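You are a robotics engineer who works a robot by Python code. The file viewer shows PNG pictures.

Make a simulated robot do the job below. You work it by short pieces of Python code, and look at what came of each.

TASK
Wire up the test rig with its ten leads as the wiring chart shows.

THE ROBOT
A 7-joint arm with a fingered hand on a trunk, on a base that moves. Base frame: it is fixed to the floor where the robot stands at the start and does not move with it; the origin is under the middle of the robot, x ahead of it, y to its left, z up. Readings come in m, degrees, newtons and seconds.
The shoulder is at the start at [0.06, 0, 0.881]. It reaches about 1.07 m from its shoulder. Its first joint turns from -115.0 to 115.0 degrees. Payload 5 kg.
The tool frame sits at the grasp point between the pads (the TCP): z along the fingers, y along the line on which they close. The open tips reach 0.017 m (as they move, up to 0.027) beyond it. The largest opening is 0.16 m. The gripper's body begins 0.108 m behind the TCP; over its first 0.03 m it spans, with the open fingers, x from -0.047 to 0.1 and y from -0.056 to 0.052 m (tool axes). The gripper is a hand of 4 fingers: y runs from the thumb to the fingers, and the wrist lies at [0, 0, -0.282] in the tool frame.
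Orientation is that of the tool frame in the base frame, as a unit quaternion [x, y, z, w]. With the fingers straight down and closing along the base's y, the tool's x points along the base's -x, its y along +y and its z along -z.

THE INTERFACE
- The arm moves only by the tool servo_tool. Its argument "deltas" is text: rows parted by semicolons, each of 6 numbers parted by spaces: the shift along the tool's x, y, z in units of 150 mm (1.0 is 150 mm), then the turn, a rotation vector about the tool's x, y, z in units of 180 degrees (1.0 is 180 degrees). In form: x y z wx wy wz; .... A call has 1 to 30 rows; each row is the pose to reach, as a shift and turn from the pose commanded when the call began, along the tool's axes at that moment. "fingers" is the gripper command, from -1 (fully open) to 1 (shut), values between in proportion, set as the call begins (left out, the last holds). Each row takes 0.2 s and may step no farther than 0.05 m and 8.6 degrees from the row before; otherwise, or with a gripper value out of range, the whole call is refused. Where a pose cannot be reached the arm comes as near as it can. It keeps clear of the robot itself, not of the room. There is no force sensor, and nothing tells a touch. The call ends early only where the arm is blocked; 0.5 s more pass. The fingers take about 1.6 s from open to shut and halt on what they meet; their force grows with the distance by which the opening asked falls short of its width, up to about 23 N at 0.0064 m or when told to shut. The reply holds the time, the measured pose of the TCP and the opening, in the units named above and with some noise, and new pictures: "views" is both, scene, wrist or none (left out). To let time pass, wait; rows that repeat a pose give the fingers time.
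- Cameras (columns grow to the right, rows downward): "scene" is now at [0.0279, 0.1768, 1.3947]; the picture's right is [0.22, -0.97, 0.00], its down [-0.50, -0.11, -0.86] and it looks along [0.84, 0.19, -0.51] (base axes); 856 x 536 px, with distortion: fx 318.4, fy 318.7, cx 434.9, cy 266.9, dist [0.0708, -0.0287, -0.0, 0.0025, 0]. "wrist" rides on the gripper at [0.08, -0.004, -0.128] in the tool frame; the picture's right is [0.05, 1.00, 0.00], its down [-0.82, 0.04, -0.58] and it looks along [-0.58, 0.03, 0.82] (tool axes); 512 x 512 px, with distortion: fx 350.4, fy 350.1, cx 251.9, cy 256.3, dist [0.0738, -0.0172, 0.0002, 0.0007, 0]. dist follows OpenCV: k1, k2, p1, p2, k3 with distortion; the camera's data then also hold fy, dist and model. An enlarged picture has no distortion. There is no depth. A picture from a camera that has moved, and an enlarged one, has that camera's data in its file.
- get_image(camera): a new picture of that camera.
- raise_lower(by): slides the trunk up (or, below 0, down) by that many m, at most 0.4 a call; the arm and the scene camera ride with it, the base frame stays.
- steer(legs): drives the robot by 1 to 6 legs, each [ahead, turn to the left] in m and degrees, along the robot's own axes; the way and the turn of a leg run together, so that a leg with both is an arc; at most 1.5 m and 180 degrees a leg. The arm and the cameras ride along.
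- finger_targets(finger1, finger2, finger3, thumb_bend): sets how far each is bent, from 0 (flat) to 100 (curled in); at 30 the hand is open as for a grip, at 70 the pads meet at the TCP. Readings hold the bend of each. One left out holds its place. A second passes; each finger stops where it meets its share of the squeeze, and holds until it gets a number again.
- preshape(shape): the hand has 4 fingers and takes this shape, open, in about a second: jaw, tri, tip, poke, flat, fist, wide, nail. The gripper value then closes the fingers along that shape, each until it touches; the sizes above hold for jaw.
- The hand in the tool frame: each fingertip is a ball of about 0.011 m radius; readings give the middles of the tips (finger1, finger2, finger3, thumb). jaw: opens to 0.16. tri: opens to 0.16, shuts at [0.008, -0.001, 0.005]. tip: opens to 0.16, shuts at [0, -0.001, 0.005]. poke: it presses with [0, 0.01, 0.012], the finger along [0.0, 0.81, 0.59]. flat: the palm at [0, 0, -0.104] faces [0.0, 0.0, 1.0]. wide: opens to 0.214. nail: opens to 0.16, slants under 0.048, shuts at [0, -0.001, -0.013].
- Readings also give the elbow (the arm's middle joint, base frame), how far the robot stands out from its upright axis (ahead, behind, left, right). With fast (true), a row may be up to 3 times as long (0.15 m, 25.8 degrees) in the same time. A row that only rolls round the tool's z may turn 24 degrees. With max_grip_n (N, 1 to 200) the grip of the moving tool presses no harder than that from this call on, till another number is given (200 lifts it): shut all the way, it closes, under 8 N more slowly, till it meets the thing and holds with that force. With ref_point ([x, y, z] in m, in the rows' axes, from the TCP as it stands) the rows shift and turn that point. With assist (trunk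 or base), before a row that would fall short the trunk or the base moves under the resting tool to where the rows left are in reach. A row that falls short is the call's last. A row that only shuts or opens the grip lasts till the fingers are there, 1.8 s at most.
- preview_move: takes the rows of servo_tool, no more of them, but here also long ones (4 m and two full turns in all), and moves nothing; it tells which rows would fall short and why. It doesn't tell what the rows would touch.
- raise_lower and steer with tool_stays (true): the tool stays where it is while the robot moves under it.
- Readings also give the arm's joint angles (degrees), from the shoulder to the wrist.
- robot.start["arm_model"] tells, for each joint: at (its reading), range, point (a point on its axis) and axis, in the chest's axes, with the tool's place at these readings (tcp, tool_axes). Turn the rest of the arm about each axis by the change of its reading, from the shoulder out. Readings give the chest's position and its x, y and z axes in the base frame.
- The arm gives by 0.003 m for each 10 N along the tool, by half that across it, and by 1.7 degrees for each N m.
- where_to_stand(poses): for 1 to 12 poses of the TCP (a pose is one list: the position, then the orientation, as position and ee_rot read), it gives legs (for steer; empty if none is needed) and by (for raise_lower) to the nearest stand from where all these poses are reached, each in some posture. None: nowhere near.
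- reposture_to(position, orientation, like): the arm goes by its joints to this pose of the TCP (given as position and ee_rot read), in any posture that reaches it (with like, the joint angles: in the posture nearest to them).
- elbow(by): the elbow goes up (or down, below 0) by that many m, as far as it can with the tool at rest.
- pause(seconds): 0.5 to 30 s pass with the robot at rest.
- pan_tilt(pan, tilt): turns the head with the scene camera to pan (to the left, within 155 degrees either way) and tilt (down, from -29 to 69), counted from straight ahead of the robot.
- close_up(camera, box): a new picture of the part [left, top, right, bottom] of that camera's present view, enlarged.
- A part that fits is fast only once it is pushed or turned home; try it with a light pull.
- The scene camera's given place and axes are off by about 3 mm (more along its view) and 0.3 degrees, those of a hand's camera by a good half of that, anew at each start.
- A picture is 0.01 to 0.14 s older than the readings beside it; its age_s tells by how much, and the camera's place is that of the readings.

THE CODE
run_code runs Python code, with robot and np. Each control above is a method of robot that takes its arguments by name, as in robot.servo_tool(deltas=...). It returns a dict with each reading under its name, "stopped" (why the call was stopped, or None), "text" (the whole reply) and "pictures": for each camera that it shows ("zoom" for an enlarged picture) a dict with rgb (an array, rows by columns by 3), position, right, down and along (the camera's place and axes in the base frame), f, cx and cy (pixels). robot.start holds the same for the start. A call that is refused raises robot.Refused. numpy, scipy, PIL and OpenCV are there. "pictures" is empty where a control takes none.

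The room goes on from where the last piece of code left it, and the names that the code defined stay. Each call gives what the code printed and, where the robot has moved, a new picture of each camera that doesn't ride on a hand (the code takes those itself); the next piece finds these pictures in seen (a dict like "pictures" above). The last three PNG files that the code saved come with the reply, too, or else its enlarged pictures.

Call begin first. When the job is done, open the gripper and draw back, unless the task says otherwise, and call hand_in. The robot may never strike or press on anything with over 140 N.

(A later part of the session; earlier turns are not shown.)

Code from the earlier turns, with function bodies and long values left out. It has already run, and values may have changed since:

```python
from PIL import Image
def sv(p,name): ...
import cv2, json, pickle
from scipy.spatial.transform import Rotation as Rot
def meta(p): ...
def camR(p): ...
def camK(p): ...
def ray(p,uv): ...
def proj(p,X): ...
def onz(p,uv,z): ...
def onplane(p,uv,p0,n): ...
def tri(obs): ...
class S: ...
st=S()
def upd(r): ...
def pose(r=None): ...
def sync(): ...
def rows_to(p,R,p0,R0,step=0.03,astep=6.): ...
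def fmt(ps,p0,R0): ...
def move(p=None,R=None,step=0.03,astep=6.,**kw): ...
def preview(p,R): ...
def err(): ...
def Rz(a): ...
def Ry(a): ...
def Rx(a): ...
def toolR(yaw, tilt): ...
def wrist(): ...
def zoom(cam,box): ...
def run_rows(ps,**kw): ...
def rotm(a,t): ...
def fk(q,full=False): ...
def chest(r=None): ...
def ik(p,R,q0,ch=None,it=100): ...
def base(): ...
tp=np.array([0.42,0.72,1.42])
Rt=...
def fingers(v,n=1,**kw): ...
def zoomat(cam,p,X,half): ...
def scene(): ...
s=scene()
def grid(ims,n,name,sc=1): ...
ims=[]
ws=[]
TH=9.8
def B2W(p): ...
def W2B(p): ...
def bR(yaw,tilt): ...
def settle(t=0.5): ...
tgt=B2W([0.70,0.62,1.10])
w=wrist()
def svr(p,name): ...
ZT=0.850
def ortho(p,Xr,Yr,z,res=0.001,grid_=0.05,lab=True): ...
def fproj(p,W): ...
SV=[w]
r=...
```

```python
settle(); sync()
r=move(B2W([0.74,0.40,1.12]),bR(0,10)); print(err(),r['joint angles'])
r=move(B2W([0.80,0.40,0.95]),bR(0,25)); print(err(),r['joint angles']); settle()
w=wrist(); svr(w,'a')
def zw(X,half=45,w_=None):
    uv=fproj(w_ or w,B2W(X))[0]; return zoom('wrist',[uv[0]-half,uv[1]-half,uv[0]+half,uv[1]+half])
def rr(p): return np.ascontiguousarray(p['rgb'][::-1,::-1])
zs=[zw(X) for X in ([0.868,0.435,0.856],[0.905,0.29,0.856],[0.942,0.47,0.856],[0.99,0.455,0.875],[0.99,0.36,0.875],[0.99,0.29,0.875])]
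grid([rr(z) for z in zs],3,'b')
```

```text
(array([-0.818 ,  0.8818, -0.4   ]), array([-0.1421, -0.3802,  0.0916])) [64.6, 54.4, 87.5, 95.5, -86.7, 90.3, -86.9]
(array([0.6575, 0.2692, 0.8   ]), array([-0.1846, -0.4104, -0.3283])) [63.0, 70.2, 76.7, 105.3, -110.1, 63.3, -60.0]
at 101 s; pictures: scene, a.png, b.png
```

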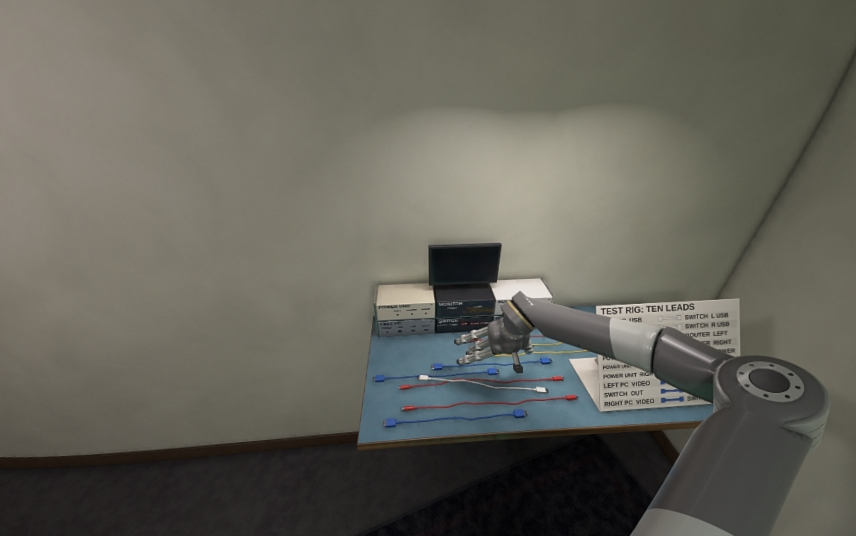

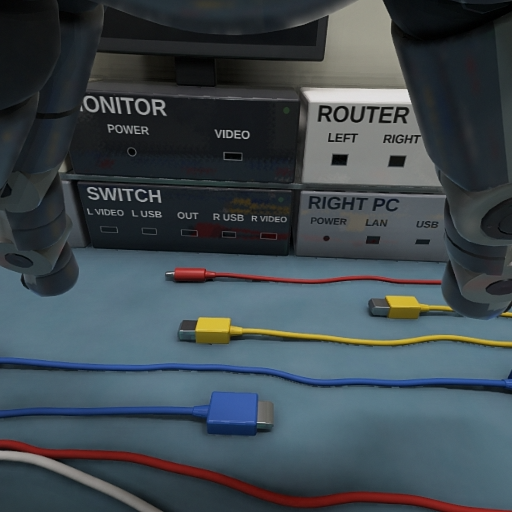

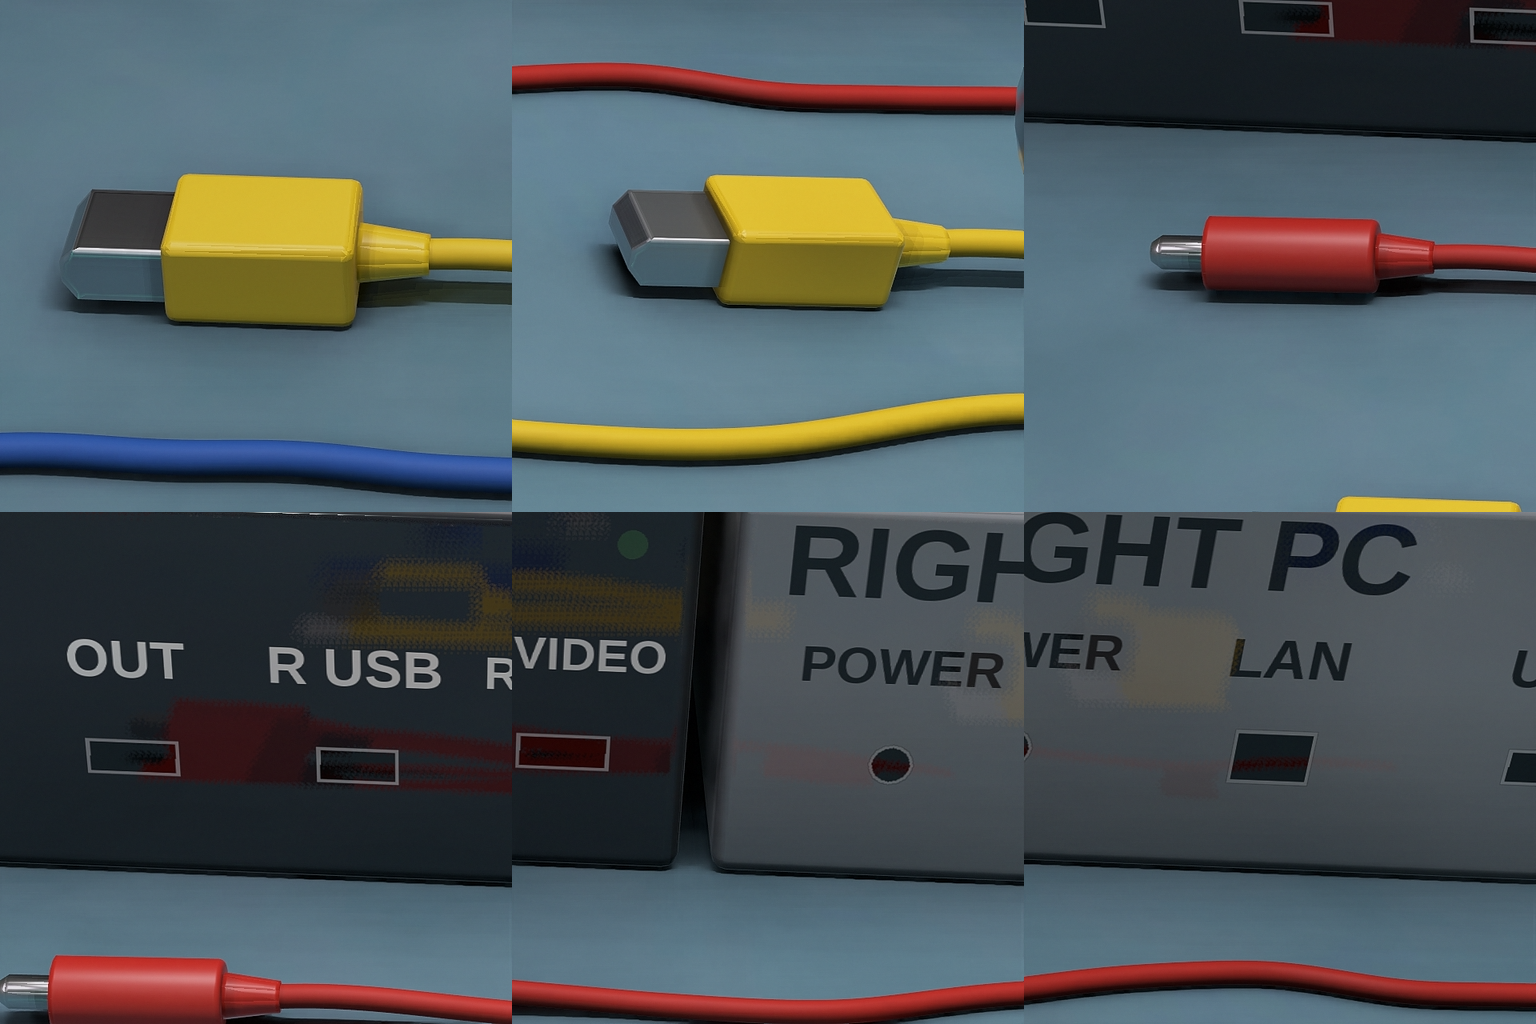

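```python
print(st.r['elbow'],W2B(st.r['elbow']))
Vy1,Vr1=zs[0],zs[2]
Vb1=zw([0.803,0.405,0.856],55)
r=upd(robot.elbow(by=0.2)); print(r['joint angles'],W2B(r['elbow']))
r=move(B2W([0.72,0.30,0.95]),bR(0,25)); settle(); w=wrist()
Vw1=zw([0.726,0.28,0.856],55)
r=move(B2W([0.68,0.30,0.93]),bR(0,-25)); print(err(),r['joint angles'],W2B(r['elbow'])); settle(); w=wrist()
Vw2=zw([0.726,0.28,0.856],45)
r=move(B2W([0.76,0.42,0.93]),bR(0,-25)); print(err(),r['joint angles'],W2B(r['elbow'])); settle(); w=wrist()
Vb2=zw([0.803,0.405,0.856],45); Vy2=zw([0.868,0.435,0.856],45);Vr2=zw([0.942,0.465,0.856],45)
grid([rr(z) for z in (Vb1,Vb2,Vw1,Vw2,Vy2,Vr2)],3,'b')
```

```text
[0.3191, 0.2549, 1.3018] [0.3578 0.1969 1.3018]
[26.9, 36.3, 19.1, 105.5, -26.3, 18.2, -87.9] [0.3915 0.4024 1.4679]
(array([-0.7145,  1.3352,  1.2   ]), array([-0.1471, -0.2293, -0.4853])) [26.8, 54.5, 14.6, 72.4, -47.1, 95.1, -126.0] [0.4606 0.3652 1.3742]
(array([-0.822 , -0.6305,  0.8   ]), array([-0.2114, -0.2101, -0.2284])) [14.1, 63.2, 14.8, 55.0, -48.9, 106.9, -123.7] [0.5083 0.4307 1.3204]
Traceback (most recent call last):
  File "code23", line 11, in <module>
    Vb2=zw([0.803,0.405,0.856],45); Vy2=zw([0.868,0.435,0.856],45);Vr2=zw([0.942,0.465,0.856],45)
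                                                                       ~~^^^^^^^^^^^^^^^^^^^^^^^^
  File "code22", line 7, in zw
    uv=fproj(w_ or w,B2W(X))[0]; return zoom('wrist',[uv[0]-half,uv[1]-half,uv[0]+half,uv[1]+half])
                                        ~~~~^^^^^^^^^^^^^^^^^^^^^^^^^^^^^^^^^^^^^^^^^^^^^^^^^^^^^^^
  File "code7", line 44, in zoom
    def zoom(cam,box): return robot.close_up(camera=cam,box=[int(round(b)) for b in box])['pictures']['zoom']
                              ~~~~~~~~~~~~~~^^^^^^^^^^^^^^^^^^^^^^^^^^^^^^^^^^^^^^^^^^^^^
Refused: 523 is not a number from 0 to 512
at 110 s; pictures: scene, 135_zoom.png, 139_zoom.png, 140_zoom.png
```

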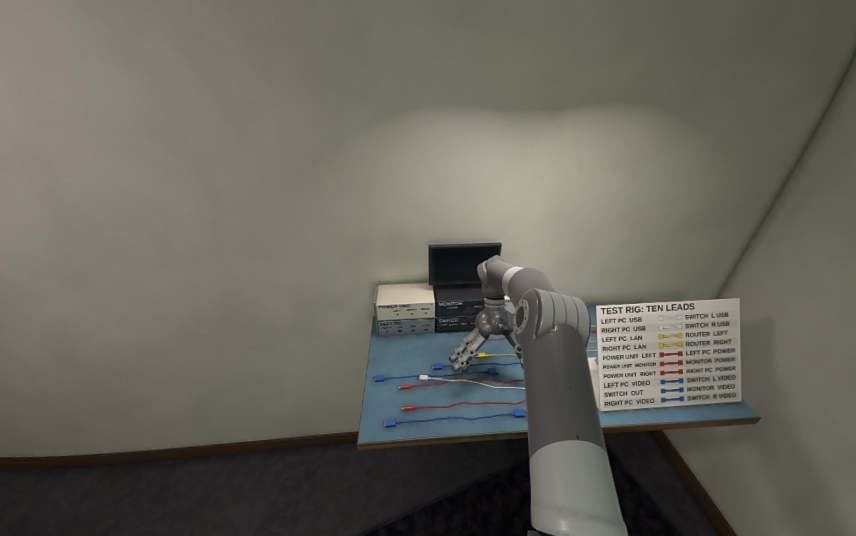

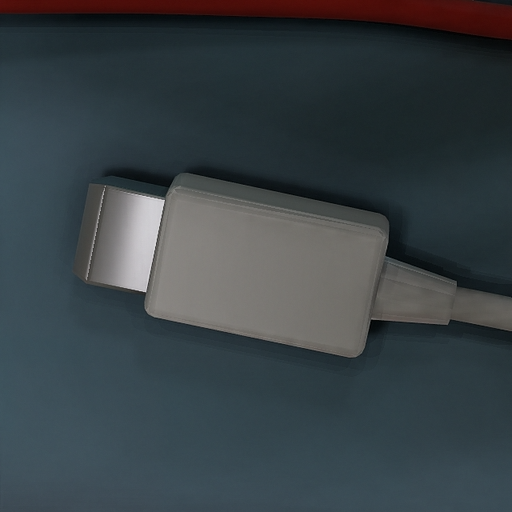

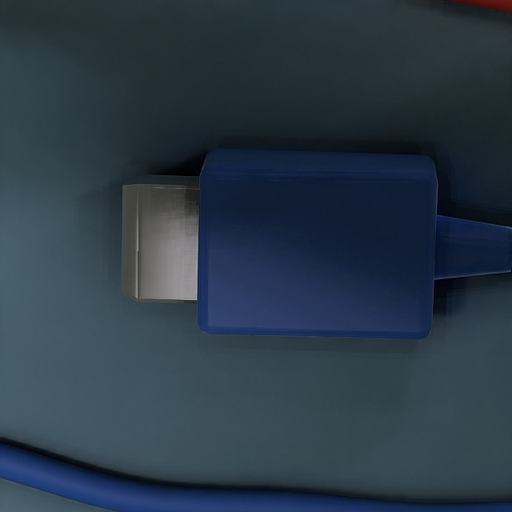

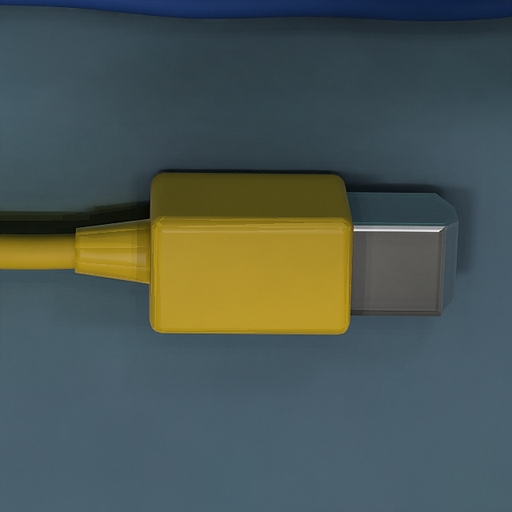

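```python
def zoom(cam,box):
    W_,H_=(856,536) if cam=='scene' else (512,512)
    b=np.array(box,float)
    b[[0,2]]+=max(0,-b[0])-max(0,b[2]-W_); b[[1,3]]+=max(0,-b[1])-max(0,b[3]-H_)
    return robot.close_up(camera=cam,box=[int(round(x)) for x in b])['pictures']['zoom']
def rot180(p):
    q=dict(p); q['rgb']=rr(p); q['right']=-p['right']; q['down']=-p['down']
    h,w_=p['rgb'].shape[:2]; q['cx']=w_-1-p['cx']; q['cy']=h-1-p['cy']
    if 'dist' in p: d=np.array(p['dist']).copy(); d[2:4]*=-1; q['dist']=d
    return q
print(meta(Vb1)); print(meta(w))
grid([rr(z) for z in (Vb1,Vw1,Vy1,Vb2,Vw2,Vy2)],3,'b')
```

```text
{'position': array([0.5938, 0.5047, 1.0337]), 'right': array([-0.2118,  0.977 , -0.0273]), 'down': array([0.4765, 0.1277, 0.8699]), 'along': array([ 0.8533,  0.1711, -0.4925]), 'f': 1644.6, 'cx': 190.5, 'cy': 976.8, 'age_s': 0.047}
{'position': array([0.6575, 0.5348, 1.0814]), 'right': array([-0.2123,  0.9769,  0.0209]), 'down': array([0.9617, 0.2052, 0.1821]), 'along': array([ 0.1736,  0.0587, -0.9831]), 'f': 350.4, 'cx': 251.9, 'cy': 256.3, 'fy': 350.1, 'dist': array([ 0.0738, -0.0172,  0.0002,  0.0007,  0.    ]), 'model': 'radial', 'age_s': 0.024}
at 110 s; pictures: b.png
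```

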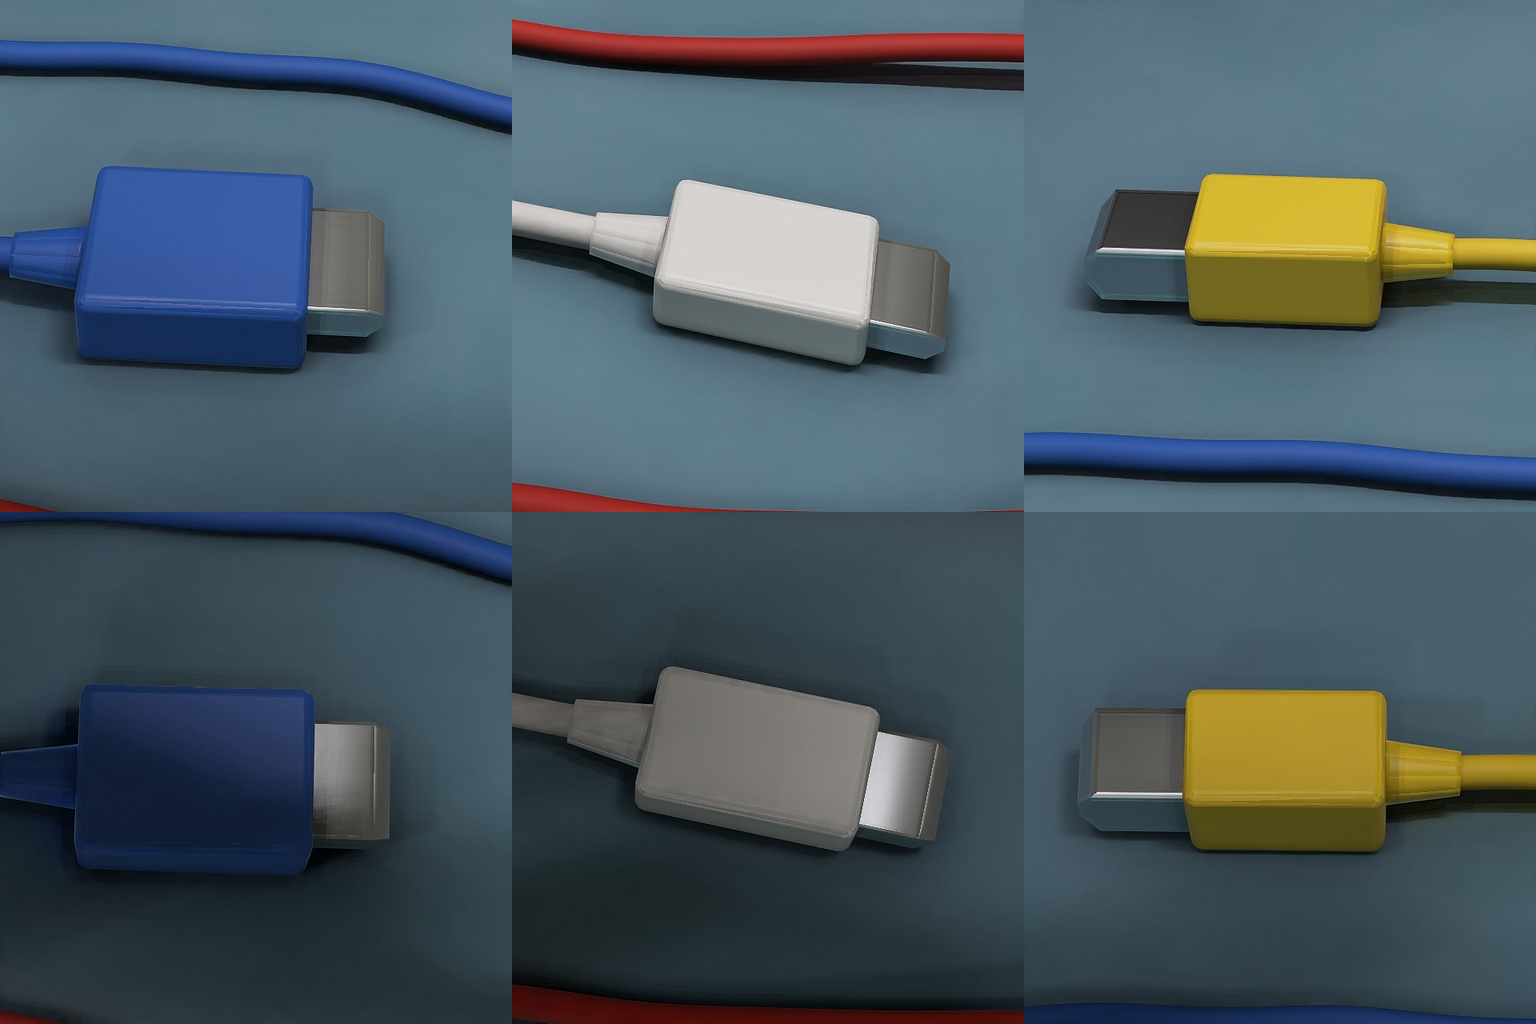

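```python
from scipy.optimize import least_squares
def fitdims(views,picks,X0,Y0,yaw0,near):
    def model(v):
        X,Y,Z,yaw,L,W,H,ML,MW,MH=v[:10]
        R=Rz(yaw); n=near
        pts={'rf':(-L,-n*W/2,H/2),'ff':(0,-n*W/2,H/2),'fn':(0,n*W/2,H/2),'rn':(-L,n*W/2,H/2),'rb':(-L,n*W/2,-H/2),'fb':(0,n*W/2,-H/2),
             'mn':(ML,n*MW/2,MH/2),'mf':(ML,-n*MW/2,MH/2),'mb':(ML,n*MW/2,-MH/2),'boot':(-L-v[10],0,0),'tip':(v[11],0,0)}
        return {k:B2W(np.array([X,Y,Z])+R@np.array(p)) for k,p in pts.items()}
    def res(v):
        m=model(v); return np.concatenate([fproj(p,m[k])[0]-uv for p,pk in zip(views,picks) for k,uv in pk.items()])
    o=least_squares(res,[X0,Y0,0.856,yaw0,0.028,0.02,0.01,0.008,0.014,0.005,0.01,0.01],x_scale=[.001]*3+[1]+[.001]*8)
    print(o.x[:4],'L W H ML MW MH boot tip',o.x[4:]*1000,'rms',np.sqrt(np.mean(o.fun**2)),'bottom',o.x[2]-o.x[6]/2)
fitdims([rot180(Vb1),rot180(Vb2)],[dict(rf=(97,165),ff=(314,175),fn=(307,307),rn=(76,299),rb=(77,360),fb=(304,369),mn=(370,311),mf=(372,212),mb=(365,336),boot=(12,255),tip=(385,270)),
 dict(rf=(81,173),ff=(315,178),fn=(312,339),rn=(75,333),rb=(78,357),fb=(308,362),mf=(376,211),mn=(375,326),tip=(390,271))],0.803,0.39,-90,-1)
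fitdims([rot180(Vw1),rot180(Vw2)],[dict(rf=(168,178),ff=(368,216),fn=(357,322),rn=(141,278),rb=(142,322),fb=(350,367),mn=(420,334),mf=(424,250),mb=(417,358),boot=(81,233),tip=(436,304)),
 dict(rf=(151,153),ff=(370,196),fn=(341,325),rn=(123,281),rb=(122,297),fb=(336,341),mf=(425,228),mn=(407,326),boot=(59,209),tip=(431,283))],0.726,0.27,-100,-1)
fitdims([rot180(Vy1),rot180(Vy2)],[dict(rf=(362,179),ff=(179,173),fn=(162,250),rn=(357,256),rb=(354,328),fb=(166,322),mn=(74,249),mf=(92,190),mb=(79,299),boot=(430,255),tip=(68,248)),
 dict(rf=(363,179),ff=(162,177),fn=(160,288),rn=(363,289),rb=(359,340),fb=(166,339),mf=(72,197),mn=(68,282),mb=(76,318),boot=(437,261),tip=(56,258))],0.868,0.44,90,1)
p=rot180(Vr1)
for uv in [(126,253),(178,253),(354,256),(410,259),(270,217),(270,292),(155,236),(155,271)]: print(W2B(onz(p,uv,0.8565)))
d=np.linalg.norm(B2W([0.942,0.465,0.8565])-p['position']); zc=(B2W([0.942,0.465,0.8565])-p['position'])@p['along']; print(zc/p['f']*np.array([74,35,25])*1000)
```

```text
[  0.8011   0.3987   0.8573 -89.2239] L W H ML MW MH boot tip [26.8239 18.7356 11.2422  7.3324 13.7199  4.3403  9.0859  9.1945] rms 2.125086928905466 bottom 0.8517284907964703
[  0.7261   0.2674   0.8513 -99.7599] L W H ML MW MH boot tip [26.1785 15.7869  8.1972  7.7136 12.2248  4.0006  9.5693  9.5057] rms 4.756225123541354 bottom 0.8472027765297477
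[ 0.8654  0.4455  0.8587 91.4955] L W H ML MW MH boot tip [23.8446 14.3423 12.0519 11.1152 11.0388  8.4464  9.0149 13.3617] rms 1.9150213876843074 bottom 0.8527061213596866
[0.9408 0.4901 0.8565]
[0.9415 0.4818 0.8565]
[0.943  0.4533 0.8565]
[0.9429 0.4441 0.8565]
[0.9537 0.4693 0.8565]
[0.9315 0.4646 0.8565]
[0.9462 0.4868 0.8565]
[0.9359 0.4841 0.8565]
[12.0356  5.6925  4.0661]
at 110 s; pictures: none, as the robot has not moved
```

```python
r=move(B2W([0.70,0.45,1.15]),bR(0,10)); r=move(tp,Rt); print(err(), r['joint angles'])
def ft(**kw):
    r=upd(robot.finger_targets(**kw)); return r
def hs(r=None):
    r=r or st.r; print('w',r['gripper_width'],'bend',r['bend'],r['fingertips'])
s=scene(); ims=[];ws=[]
for kw in (dict(finger1=0,finger3=100,finger2=60,thumb_bend=60),dict(finger2=64.5,thumb_bend=64.5),dict(finger2=70,thumb_bend=70),dict(finger1=100,finger2=64,thumb_bend=64)):
    r=ft(**kw); hs(); settle(); hs()
    ims.append(zoomat('scene',s,st.cp+st.cR@np.array([0,0.0,-0.025]),72)); ws.append(rr(wrist()))
grid(ims,2,'a'); grid(ws[1::2],2,'b'); print(r['text'])
```

```text
(array([-2.9,  2. ,  0.2]), array([-0.0073, -0.2278, -0.3726])) [50.3, -1.4, 27.3, 122.9, 31.9, 137.1, -142.8]
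w 0.1822 bend [0.0, 47.0, 33.0, 34.0] [[0.0297, 0.1256, -0.0162], [-0.0005, 0.0544, 0.0142], [-0.0301, 0.0857, 0.0081], [0.0003, -0.0671, 0.0121]]
w 0.1738 bend [0.0, 51.0, 43.0, 60.0] [[0.0297, 0.1256, -0.0162], [0.0, 0.0459, 0.0129], [-0.03, 0.0632, 0.0138], [0.0006, -0.0593, 0.0123]]
w 0.1402 bend [0.0, 64.0, 70.0, 64.0] [[0.0297, 0.1256, -0.0162], [-0.0003, 0.0216, 0.0047], [-0.0299, 0.0073, 0.0073], [-0.0001, -0.0248, 0.0037]]
w 0.1402 bend [0.0, 64.0, 78.0, 64.0] [[0.0297, 0.1256, -0.0162], [-0.0003, 0.0216, 0.0047], [-0.0298, -0.0111, -0.0023], [-0.0001, -0.0248, 0.0037]]
w 0.1288 bend [0.0, 70.0, 87.0, 70.0] [[0.0297, 0.1256, -0.0162], [0.0005, 0.0109, 0.0058], [-0.03, -0.023, -0.0198], [-0.0002, -0.0121, 0.0047]]
w 0.1288 bend [0.0, 70.0, 89.0, 70.0] [[0.0297, 0.1256, -0.0162], [0.0005, 0.0109, 0.0058], [-0.0298, -0.0243, -0.0274], [-0.0002, -0.0121, 0.0047]]
w 0.0939 bend [33.0, 64.0, 96.0, 64.0] [[0.0299, 0.0796, 0.0137], [-0.0009, 0.0215, 0.0059], [-0.0297, -0.0256, -0.0437], [0.0003, -0.0257, 0.0042]]
w 0.0724 bend [44.0, 64.0, 99.0, 64.0] [[0.0295, 0.0558, 0.0187], [-0.0009, 0.0215, 0.0059], [-0.0303, -0.0263, -0.05], [0.0003, -0.0257, 0.0042]]
clock: 123.0
position: [0.4173, 0.7218, 1.4201]
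ee_rot: [0.155, 0.668, 0.691, -0.228]
gripper_width: 0.0939
shape: fingers
bend: [33.0, 64.0, 96.0, 64.0]
fingertips: [[0.0299, 0.0796, 0.0137], [-0.0009, 0.0215, 0.0059], [-0.0297, -0.0256, -0.0437], [0.0003, -0.0257, 0.0042]]
joint angles: [50.3, -1.4, 27.3, 122.8, 31.9, 137.1, -142.8]
elbow: [0.0987, 0.5198, 1.5669]
trunk travel left (down, up): [-0.79, 0.2]
robot x, y, heading: [0.0101, 0.5119, 10.5]
stands out: [0.5, 0.302, 0.345, 0.345]
chest position: [0.0074, 0.512, 1.1878]
chest axes: [[0.9836, 0.1804, 0.0], [-0.1804, 0.9836, 0.0], [0.0, 0.0, 1.0]]
head pan, tilt: [-5.0, 32.1]
at 124 s; pictures: scene, a.png, b.png
```

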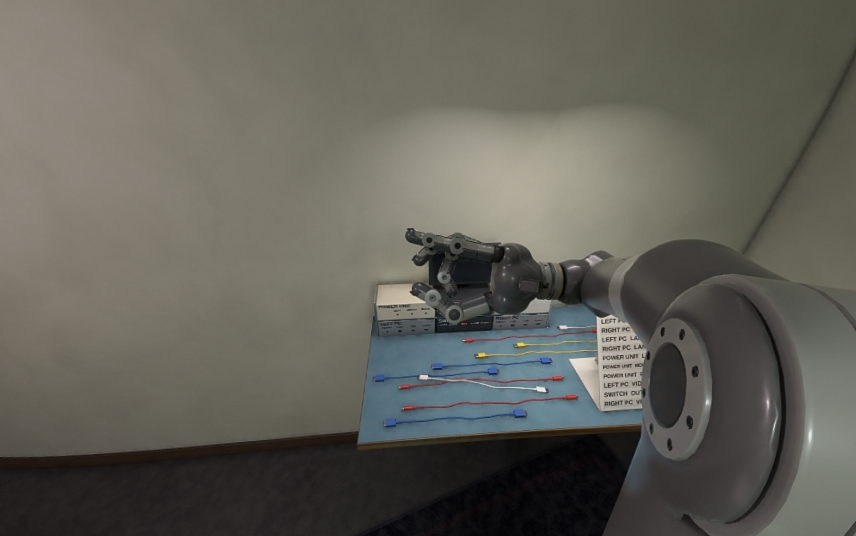

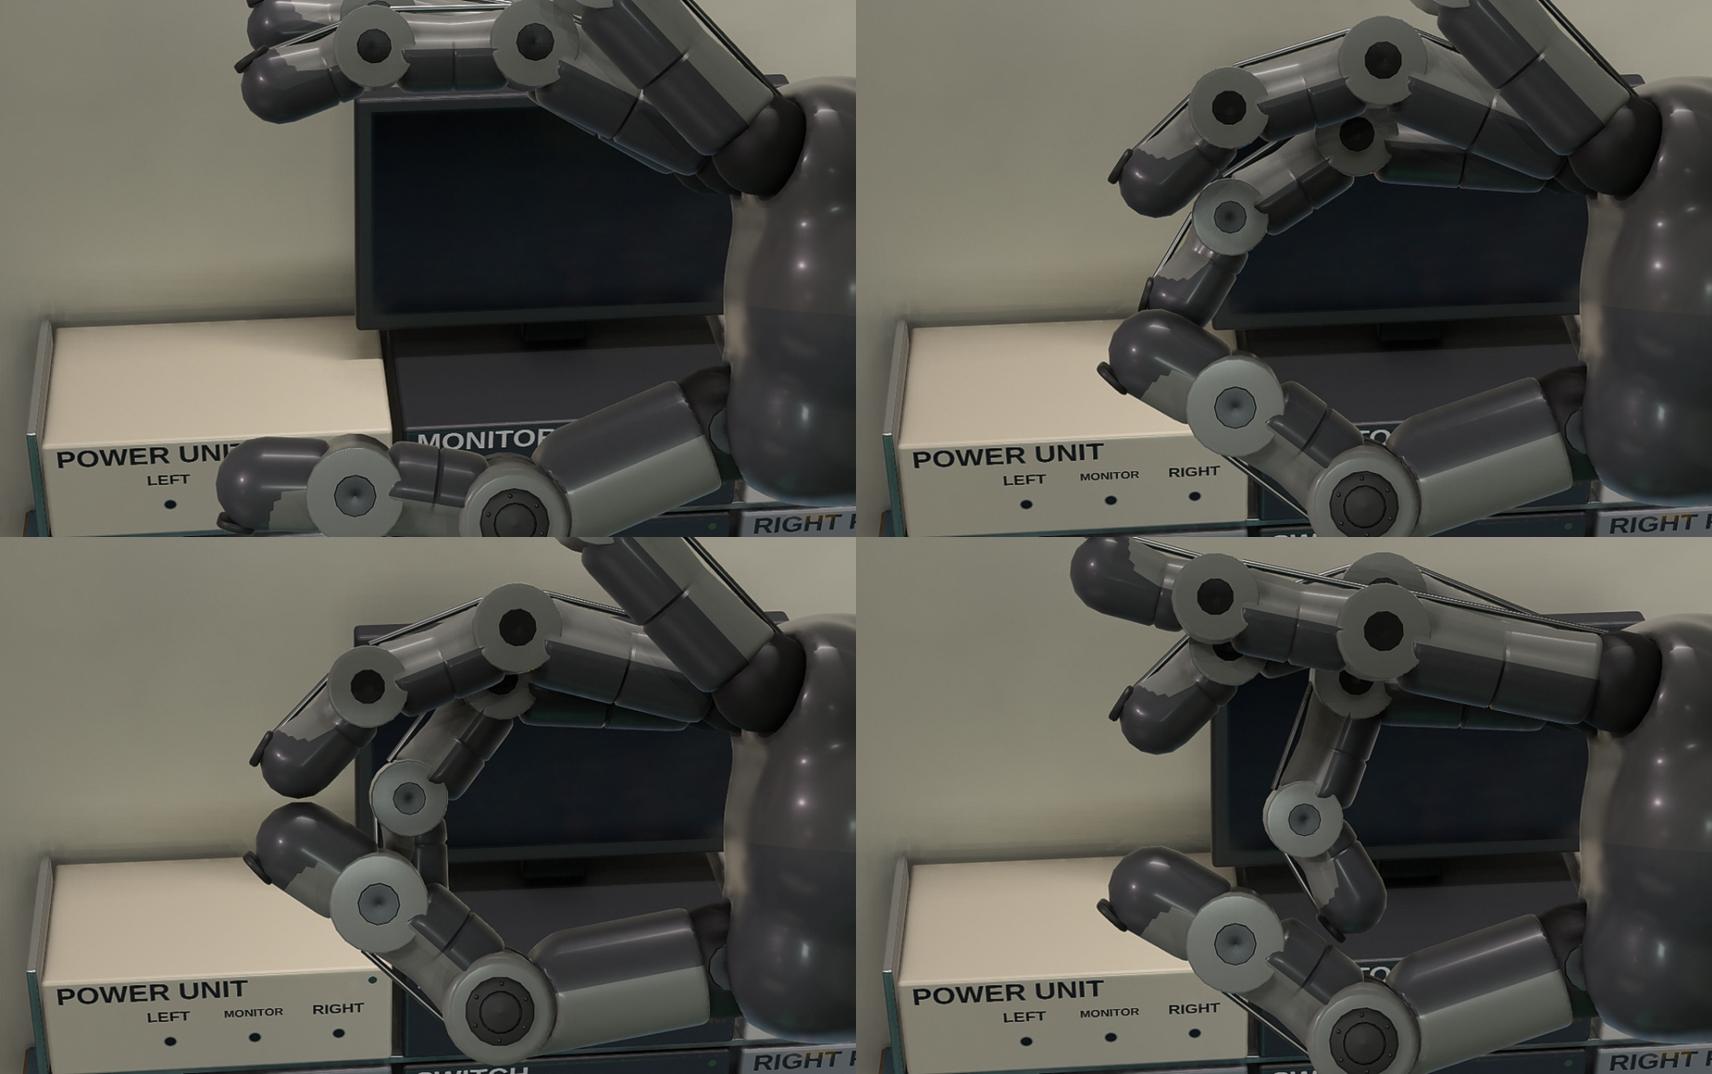

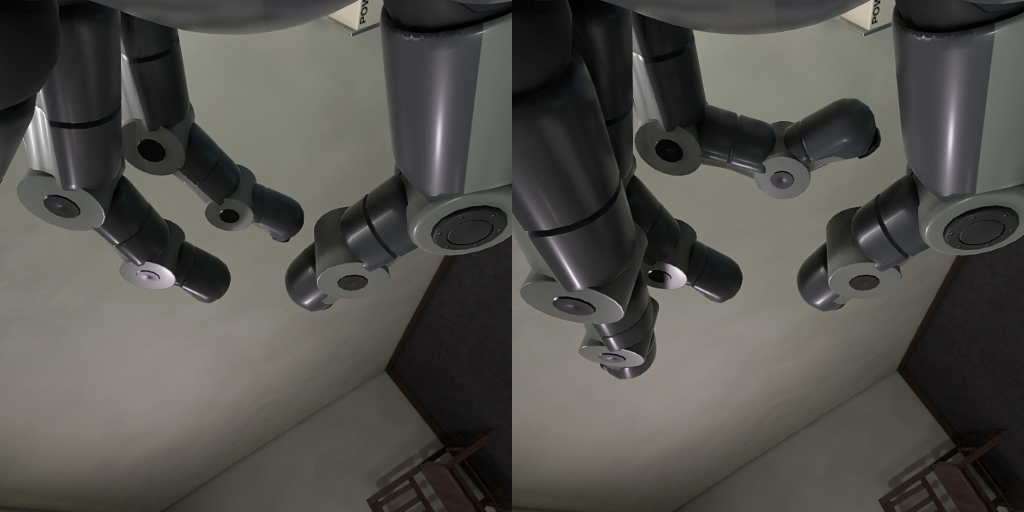

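```python
r=ft(finger1=0,finger3=100,finger2=60,thumb_bend=60); settle(2.5); hs()
BM={}
for b in (56,58,60,62,63,64,65,66,67,68):
    ft(finger2=b,thumb_bend=b); settle(); BM[b]=np.array(st.r['fingertips']); print(b,BM[b][1],BM[b][3])
def boxd(p,lo,hi):
    d=np.maximum(np.array(lo)-p,p-np.array(hi)); return np.linalg.norm(np.maximum(d,0),axis=-1)+np.minimum(d.max(-1),0)
def obst(P):
    P=np.atleast_2d(P)
    a=np.array([0.656,0.852]);b=np.array([0.805,1.113]);ab=b-a
    xz=P[:,[0,2]];t=np.clip(((xz-a)@ab)/(ab@ab),0,1);d2=np.linalg.norm(xz-a-t[:,None]*ab,axis=1)
    dy=np.maximum(np.maximum(P[:,1]-0.145,-0.34-P[:,1]),0)
    return dict(table=boxd(P,[0.605,-0.36,0.80],[1.3,0.82,ZT]),rig=boxd(P,[XF,0.155,0.8],[1.14,0.805,1.005]),mon=boxd(P,[1.055,0.35,1.0],[1.10,0.61,1.195]),chart=np.hypot(d2,dy),wall=1.2-P[:,0])
XF=0.990
def seg(a,b,r0,r1,n=5): return [(*(np.array(a)+(np.array(b)-np.array(a))*t),r0+(r1-r0)*t) for t in np.linspace(0,1,n)]
HAND=np.array(seg((0,0.026,0.005),(0,0.045,-0.015),.010,.013,3)+seg((0,0.045,-0.015),(0,0.06,-0.055),.013,.015,3)+seg((0,0.06,-0.055),(0,0.04,-0.11),.015,.014,4)
 +seg((0,-0.03,0.004),(0,-0.044,-0.018),.012,.015,3)+seg((0,-0.044,-0.018),(0,-0.06,-0.052),.015,.016,3)+seg((0,-0.06,-0.052),(0,-0.04,-0.11),.016,.015,4)
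 +seg((0.03,0.126,-0.016),(0.03,0.04,-0.11),.010,.014,8)
 +seg((-0.03,-0.026,-0.05),(-0.03,0,-0.035),.010,.013,3)+seg((-0.03,0,-0.035),(-0.03,0.036,-0.052),.013,.015,3)+seg((-0.03,0.036,-0.052),(-0.03,0.04,-0.11),.015,.014,4)
 +[(sx*0.022,sy*0.028,-0.135,0.03) for sx in(-1,1) for sy in(-1,1)]+[(0.082,-0.004,-0.135,0.027),(0.05,0,-0.16,0.02),(0,0,-0.18,0.04),(0,0,-0.22,0.04)])
def handpts(p,R): return W2B(np.array(p)+HAND[:,:3]@R.T),HAND[:,3]
def armpts(q,ch=None):
    c,C=ch or chest(); _,_,P,Ax=fk(q,True); P=P@C.T+c; Ax=Ax@C.T
    L=np.array(seg(P[1],P[3],.065,.075,5)+seg(P[3],P[4],.075,.055,3)+seg(P[4],P[5],.05,.05,6)+[(*(P[5]+Ax[5]*s_),0.05) for s_ in(-0.04,0.04)])
    return W2B(L[:,:3]),L[:,3]
def clear(P,r): return {k:round(float((v-r).min()),3) for k,v in obst(P).items()}
def armclear(q,ch=None):
    d=clear(*armpts(q,ch)); k=min(d,key=d.get); return k,d[k]
c0,C0=chest()
for cz in (0.95,1.05,1.15):
    ch=(np.array([c0[0],c0[1],cz]),C0); print('chest',cz)
    for X,Y,Z,yaw in [(0.97,0.76,0.88,0),(0.97,0.48,0.88,0),(0.97,0.2,0.88,0),(0.97,0.29,0.96,0),(0.65,0.73,0.86,90),(0.8,0.77,0.86,90),(0.87,0.43,0.86,90),(0.65,0.37,0.86,-90),(0.83,0.22,0.86,-90)]:
        q,e=ik(B2W([X,Y,Z]),bR(yaw,35),[0,40,0,70,-30 if yaw>=0 else -90,60,-90-yaw*0.5],ch); print((X,Y,Z,yaw),q.round(0),round(e,3),armclear(q,ch))
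```

```text
w 0.1475 bend [1.0, 60.0, 100.0, 60.0] [[0.0299, 0.1261, -0.0173], [-0.0004, 0.0298, 0.0056], [-0.0296, -0.0246, -0.0534], [0.0002, -0.0328, 0.0045]]
56 [0.0002 0.0375 0.0066] [ 0.0003 -0.0398  0.0037]
58 [0.     0.0373 0.0052] [ 0.     -0.0392  0.004 ]
60 [0.     0.0315 0.0055] [ 0.0003 -0.0328  0.0041]
62 [0.     0.0274 0.0065] [-0.0002 -0.0283  0.0036]
63 [-0.0003  0.0245  0.0055] [-0.0003 -0.0265  0.0032]
64 [0.     0.0233 0.006 ] [ 0.0001 -0.0256  0.0036]
65 [0.0003 0.0215 0.0063] [ 0.0004 -0.0221  0.0036]
66 [-0.0002  0.0195  0.0058] [ 0.     -0.0204  0.0046]
67 [-0.0002  0.0173  0.0058] [ 0.0001 -0.019   0.0034]
68 [-0.0003  0.0154  0.0056] [-0.0005 -0.0169  0.0039]
chest 0.95
(0.97, 0.76, 0.88, 0) [-20.  48.   2.  57. -33.  51. -72.] 0.0 ('rig', 0.147)
(0.97, 0.48, 0.88, 0) [  9.  39.  10.  73. -19.  39. -96.] 0.0 ('rig', 0.14)
(0.97, 0.2, 0.88, 0) [  33.   53.   17.   50.  -14.   54. -130.] 0.0 ('chart', -0.013)
(0.97, 0.29, 0.96, 0) [  25.   44.   14.   54.  -15.   58. -123.] 0.0 ('chart', 0.095)
(0.65, 0.73, 0.86, 90) [  48.   41.   74.  108.  -22.   54. -172.] 0.0 ('table', 0.187)
(0.8, 0.77, 0.86, 90) [  26.   58.   68.   74.  -42.   71. -172.] 0.0 ('rig', 0.153)
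(0.87, 0.43, 0.86, 90) [  37.   79.   91.   36.  -90.  121. -172.] 0.231 ('chart', 0.052)
(0.65, 0.37, 0.86, -90) [  1.  18.   5. 109. -62.  74.   6.] 0.0 ('table', 0.155)
(0.83, 0.22, 0.86, -90) [ 13.  45.   3.  64. -63.  82. -19.] 0.0 ('rig', 0.107)
chest 1.05
(0.97, 0.76, 0.88, 0) [-21.  53.  -0.  63. -32.  38. -63.] 0.0 ('rig', 0.15)
(0.97, 0.48, 0.88, 0) [  9.  45.  10.  77. -19.  27. -90.] 0.0 ('rig', 0.142)
(0.97, 0.2, 0.88, 0) [  35.   58.   21.   57.  -13.   42. -127.] 0.0 ('chart', -0.014)
(0.97, 0.29, 0.96, 0) [  28.   47.   17.   64.  -13.   43. -119.] 0.0 ('chart', 0.094)
(0.65, 0.73, 0.86, 90) [  42.   47.   63.  112.  -22.   41. -172.] 0.0 ('table', 0.187)
(0.8, 0.77, 0.86, 90) [  26.   64.   62.   78.  -40.   61. -172.] 0.0 ('rig', 0.153)
(0.87, 0.43, 0.86, 90) [  41.   87.   92.   43.  -90.  111. -172.] 0.205 ('chart', 0.052)
(0.65, 0.37, 0.86, -90) [  3.  28.   6. 113. -66.  64.  21.] 0.0 ('table', 0.156)
(0.83, 0.22, 0.86, -90) [ 14.  51.   5.  69. -65.  73.  -7.] 0.0 ('rig', 0.113)
chest 1.15
(0.97, 0.76, 0.88, 0) [-23.  60.  -4.  64. -31.  29. -56.] 0.0 ('rig', 0.152)
(0.97, 0.48, 0.88, 0) [  8.  54.   8.  78. -20.  16. -84.] 0.0 ('rig', 0.144)
(0.97, 0.2, 0.88, 0) [  37.   66.   23.   58.  -16.   32. -124.] 0.0 ('chart', -0.015)
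(0.97, 0.29, 0.96, 0) [  29.   53.   19.   68.  -14.   31. -115.] 0.0 ('chart', 0.094)
(0.65, 0.73, 0.86, 90) [  36.   56.   54.  112.  -24.   30. -172.] 0.0 ('table', 0.187)
(0.8, 0.77, 0.86, 90) [  24.   72.   58.   78.  -41.   53. -172.] 0.0 ('rig', 0.153)
(0.87, 0.43, 0.86, 90) [  41.   94.   90.   43.  -90.  103. -172.] 0.206 ('chart', 0.052)
(0.65, 0.37, 0.86, -90) [  3.  39.   7. 112. -73.  56.  36.] 0.0 ('table', 0.158)
(0.83, 0.22, 0.86, -90) [ 14.  60.   6.  69. -68.  66.   2.] 0.0 ('rig', 0.119)
at 141 s; pictures: scene
```

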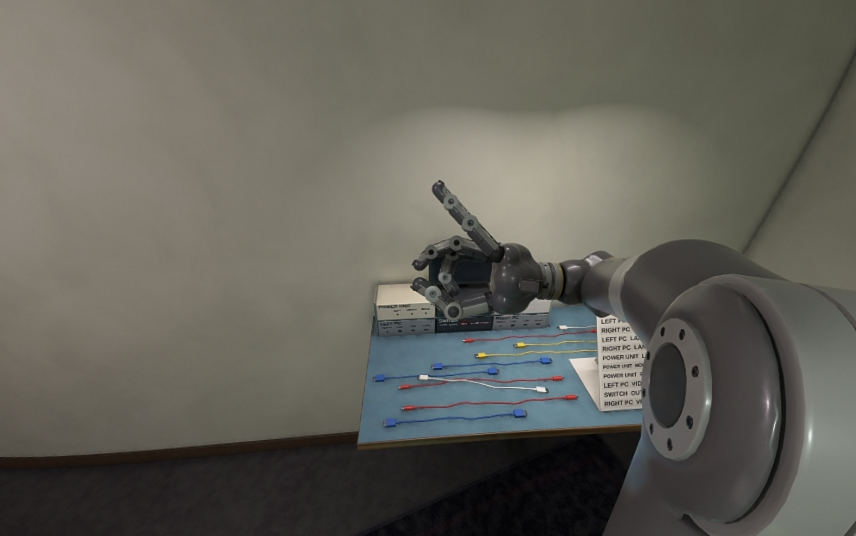

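```python
def simpath(ps,q=None):
    q=np.array(st.r['joint angles'] if q is None else q,float); worst=('',9); wh=('',9); emax=0
    for p,R in ps:
        q,e=ik(p,R,q,it=30); emax=max(emax,e); a=armclear(q)
        if a[1]<worst[1]: worst=a
        d=clear(*handpts(p,R)); k=min(d,key=d.get)
        if d[k]<wh[1]: wh=(k,d[k])
    return q,emax,worst,wh
def go(pB,yaw=None,tilt=35,R=None,amin=0.03,hmin=0.008,quiet=False,**kw):
    R=R if R is not None else (st.cR if yaw is None else bR(yaw,tilt)); p=B2W(pB)
    ps=rows_to(p,R,st.cp,st.cR,kw.pop('step',0.025),kw.pop('astep',5.))
    q,e,a,h=simpath(ps)
    if e>0.003 or a[1]<amin or h[1]<hmin:
        raise RuntimeError(f'path refused: ikerr {e:.3f} arm {a} hand {h} q {q.round(0)}')
    r=run_rows(ps,**kw)
    if st.bad: raise RuntimeError('move fell short')
    if not quiet: print('at',W2B(pose()[0]),'q',np.round(r['joint angles']),'arm',armclear(r['joint angles']),'err',np.round(W2B(err()[0]),1))
    return r
def resync(n=3):
    settle(0.5); ps=[];qs=[]
    for i in range(n):
        settle(0.5); p,R=pose(); ps.append(p); qs.append(Rot.from_matrix(R).as_quat())
    st.cp=np.mean(ps,0); st.cR=Rot.from_quat(qs).mean().as_matrix(); return np.std(ps,0)*1000
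def repost(pB,R,like):
    p=B2W(pB); q,e=ik(p,R,like); print('target q',q.round(0),e)
    r=upd(robot.reposture_to(position=[float(x) for x in p],orientation=[float(x) for x in Rot.from_matrix(R).as_quat()],like=[float(x) for x in q]))
    st.cp,st.cR=p,R; print('at',W2B(pose()[0]),'q',np.round(r['joint angles']),err()); return r
r=upd(robot.raise_lower(by=-0.185)); print(resync(6)); print(W2B(st.cp))
repost([0.72,0.48,1.10],bR(0,30),[5,20,0,90,-20,60,-90])
r=robot.pan_tilt(pan=-12,tilt=35)
```

```text
[0.     0.     0.0373]
[0.5335 0.6399 1.2346]
target q [   8.   -1.    4.  102.  -13.   57. -110.] 1.418409860786409e-05
at [0.7209 0.4799 1.1013] q [  16.   -1.   12.  103.  -12.   56. -110.] (array([0.9069, 0.0534, 1.3   ]), array([ 0.1156, -0.016 , -0.0261]))
at 152 s; pictures: scene
```

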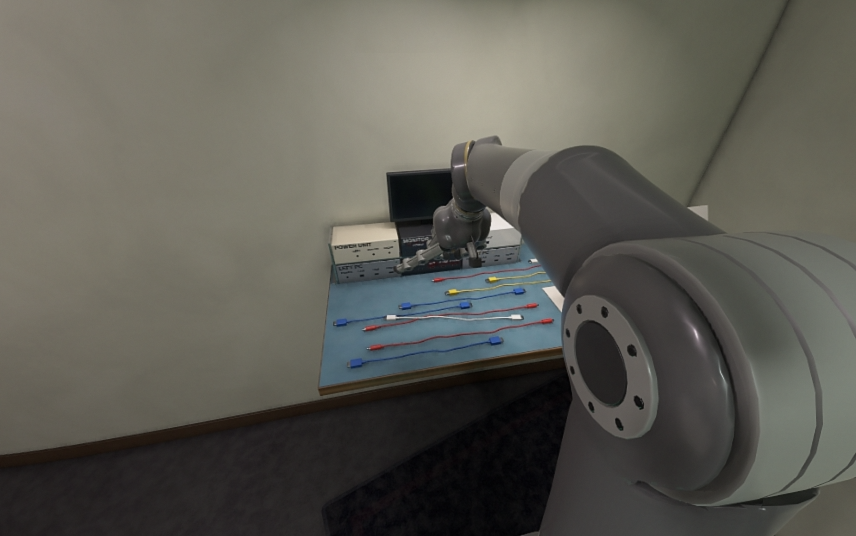

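```python
go([0.90,0.26,1.07],-80,15)
settle(); w=wrist(); grid([rr(w),ortho(w,(0.78,1.2),(-0.42,0.25),ZT+0.006,0.001)],2,'a')
```

```text
Traceback (most recent call last):
  File "code29", line 2, in <module>
    go([0.90,0.26,1.07],-80,15)
    ~~^^^^^^^^^^^^^^^^^^^^^^^^^
  File "code28", line 15, in go
    raise RuntimeError(f'path refused: ikerr {e:.3f} arm {a} hand {h} q {q.round(0)}')
RuntimeError: path refused: ikerr 0.051 arm ('mon', 0.157) hand ('mon', 0.041) q [ 12.  61.   4.   8. -62. 126. -71.]
at 152 s; pictures: none, as the robot has not moved
```

```python
r=upd(robot.steer(legs=[[0.10,0]])); print(base(),W2B(r['chest position'])); resync(1)
go([0.88,0.30,1.06],-75,18)
settle(); w=wrist(); grid([rr(w),ortho(w,(0.78,1.2),(-0.42,0.25),ZT+0.006,0.001)],2,'a')
```

```text
[0.1071, 0.5312, 10.6] [0.1947 0.5041 1.0029]
at [0.8807 0.2988 1.0613] q [ 12.  29.  -0.  66. -44.  93. -52.] arm ('mon', 0.151) err [ 0.7 -1.2  1.3]
at 159 s; pictures: scene, a.png
```

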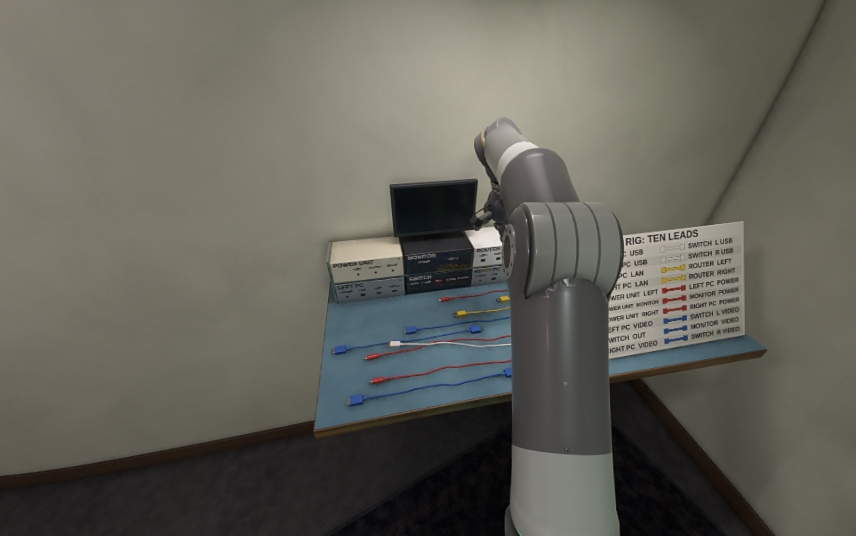

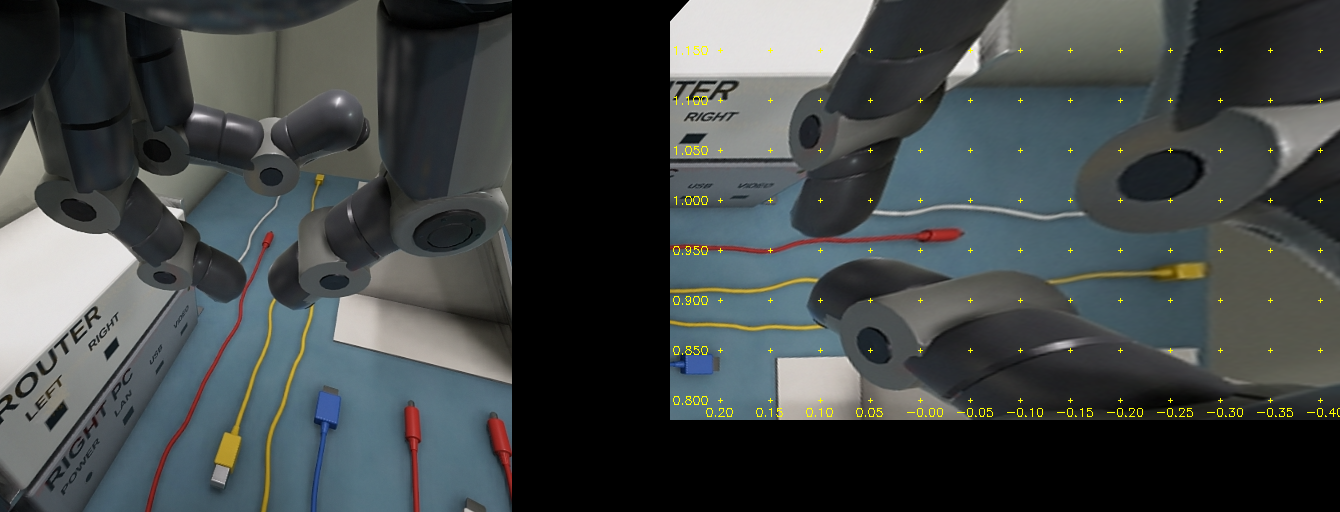

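```python
def obst(P):
    P=np.atleast_2d(P)
    a=np.array([0.656,0.852]);b=np.array([0.805,1.113]);ab=b-a
    xz=P[:,[0,2]];t=np.clip(((xz-a)@ab)/(ab@ab),0,1);d2=np.linalg.norm(xz-a-t[:,None]*ab,axis=1)
    dy=np.maximum(np.maximum(P[:,1]-0.145,-0.30-P[:,1]),0)
    return dict(table=boxd(P,[0.605,-0.29,0.80],[1.3,0.82,ZT]),rig=boxd(P,[XF,0.155,0.8],[1.14,0.805,1.005]),mon=boxd(P,[1.05,0.35,1.0],[1.10,0.61,1.195]),chart=np.hypot(d2,dy),wall=1.11-P[:,0])
go([0.82,0.40,1.02],0,30)
ft(finger1=0,finger2=10,finger3=10,thumb_bend=20); settle(4)
CV=[]
def cap():
    settle(0.5); p=wrist(); p['tool']=pose(); p['cmd']=(st.cp.copy(),st.cR.copy()); return p
for pB,yaw,tilt in [([0.90,0.32,0.94],-15,30),([0.91,0.36,0.92],0,33),([0.86,0.44,0.97],0,20),([0.92,0.48,0.92],0,33),([0.89,0.52,0.93],-25,30),([0.90,0.56,0.94],20,33),([0.92,0.62,0.92],0,33),([0.92,0.70,0.92],0,33),([0.88,0.70,0.99],-15,15),([0.82,0.50,0.95],0,45)]:
    go(pB,yaw,tilt); CV.append(cap())
def faceview(p,Yr,Zr,res=0.0005,X=None):
    Ys=np.arange(Yr[1],Yr[0],-res);Zs=np.arange(Zr[1],Zr[0],-res)
    ZZ,YY=np.meshgrid(Zs,Ys,indexing='ij')
    W=(Rz(TH)@np.stack([np.full(ZZ.size,X or XF),YY.ravel(),ZZ.ravel()])).T
    uv=fproj(p,W).reshape(ZZ.shape+(2,)).astype(np.float32)
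    return cv2.remap(p['rgb'],uv[...,0],uv[...,1],cv2.INTER_CUBIC)
grid([faceview(p,(0.15,0.81),(0.84,1.01),0.0008) for p in CV],2,'a')
```

```text
at [0.82   0.399  1.0211] q [  28.    3.   13.  110.   -1.   43. -122.] arm ('chart', 0.26) err [-0.  -1.   1.1]
at [0.8993 0.3208 0.9412] q [ 22.  21.   6. 100. -12.  34. -98.] arm ('chart', 0.157) err [-0.7  0.8  1.2]
at [0.911  0.3591 0.9204] q [  32.   22.   19.  103.   -3.   28. -117.] arm ('chart', 0.151) err [ 1.  -0.9  0.4]
at [0.8587 0.4397 0.9699] q [  21.   16.   15.  100.  -17.   53. -109.] arm ('mon', 0.22) err [-1.3 -0.3 -0.1]
at [0.9207 0.4786 0.9214] q [ 15.  20.  13. 105. -15.  25. -92.] arm ('rig', 0.198) err [ 0.7 -1.4  1.4]
at [0.89   0.5196 0.9297] q [-13.  19.  -6. 104. -35.  39. -49.] arm ('rig', 0.211) err [ 0.  -0.4 -0.3]
at [0.8999 0.5608 0.9408] q [  23.   19.   27.  106.   -3.   30. -120.] arm ('rig', 0.22) err [-0.1  0.8  0.8]
at [0.9194 0.6195 0.9207] q [-11.  22.   1. 103. -25.  28. -70.] arm ('rig', 0.203) err [-0.6 -0.5  0.7]
at [0.9204 0.7007 0.921 ] q [-22.  25.  -2.  98. -31.  32. -59.] arm ('rig', 0.205) err [0.4 0.7 1. ]
at [0.879  0.701  0.9893] q [-21.  26.  -1.  80. -30.  73. -70.] arm ('mon', 0.218) err [-1.   1.  -0.7]
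at [0.8197 0.4991 0.952 ] q [  6.   2.   4. 131.   3.   3. -95.] arm ('table', 0.232) err [-0.3 -0.9  2. ]
at 190 s; pictures: scene, a.png
```

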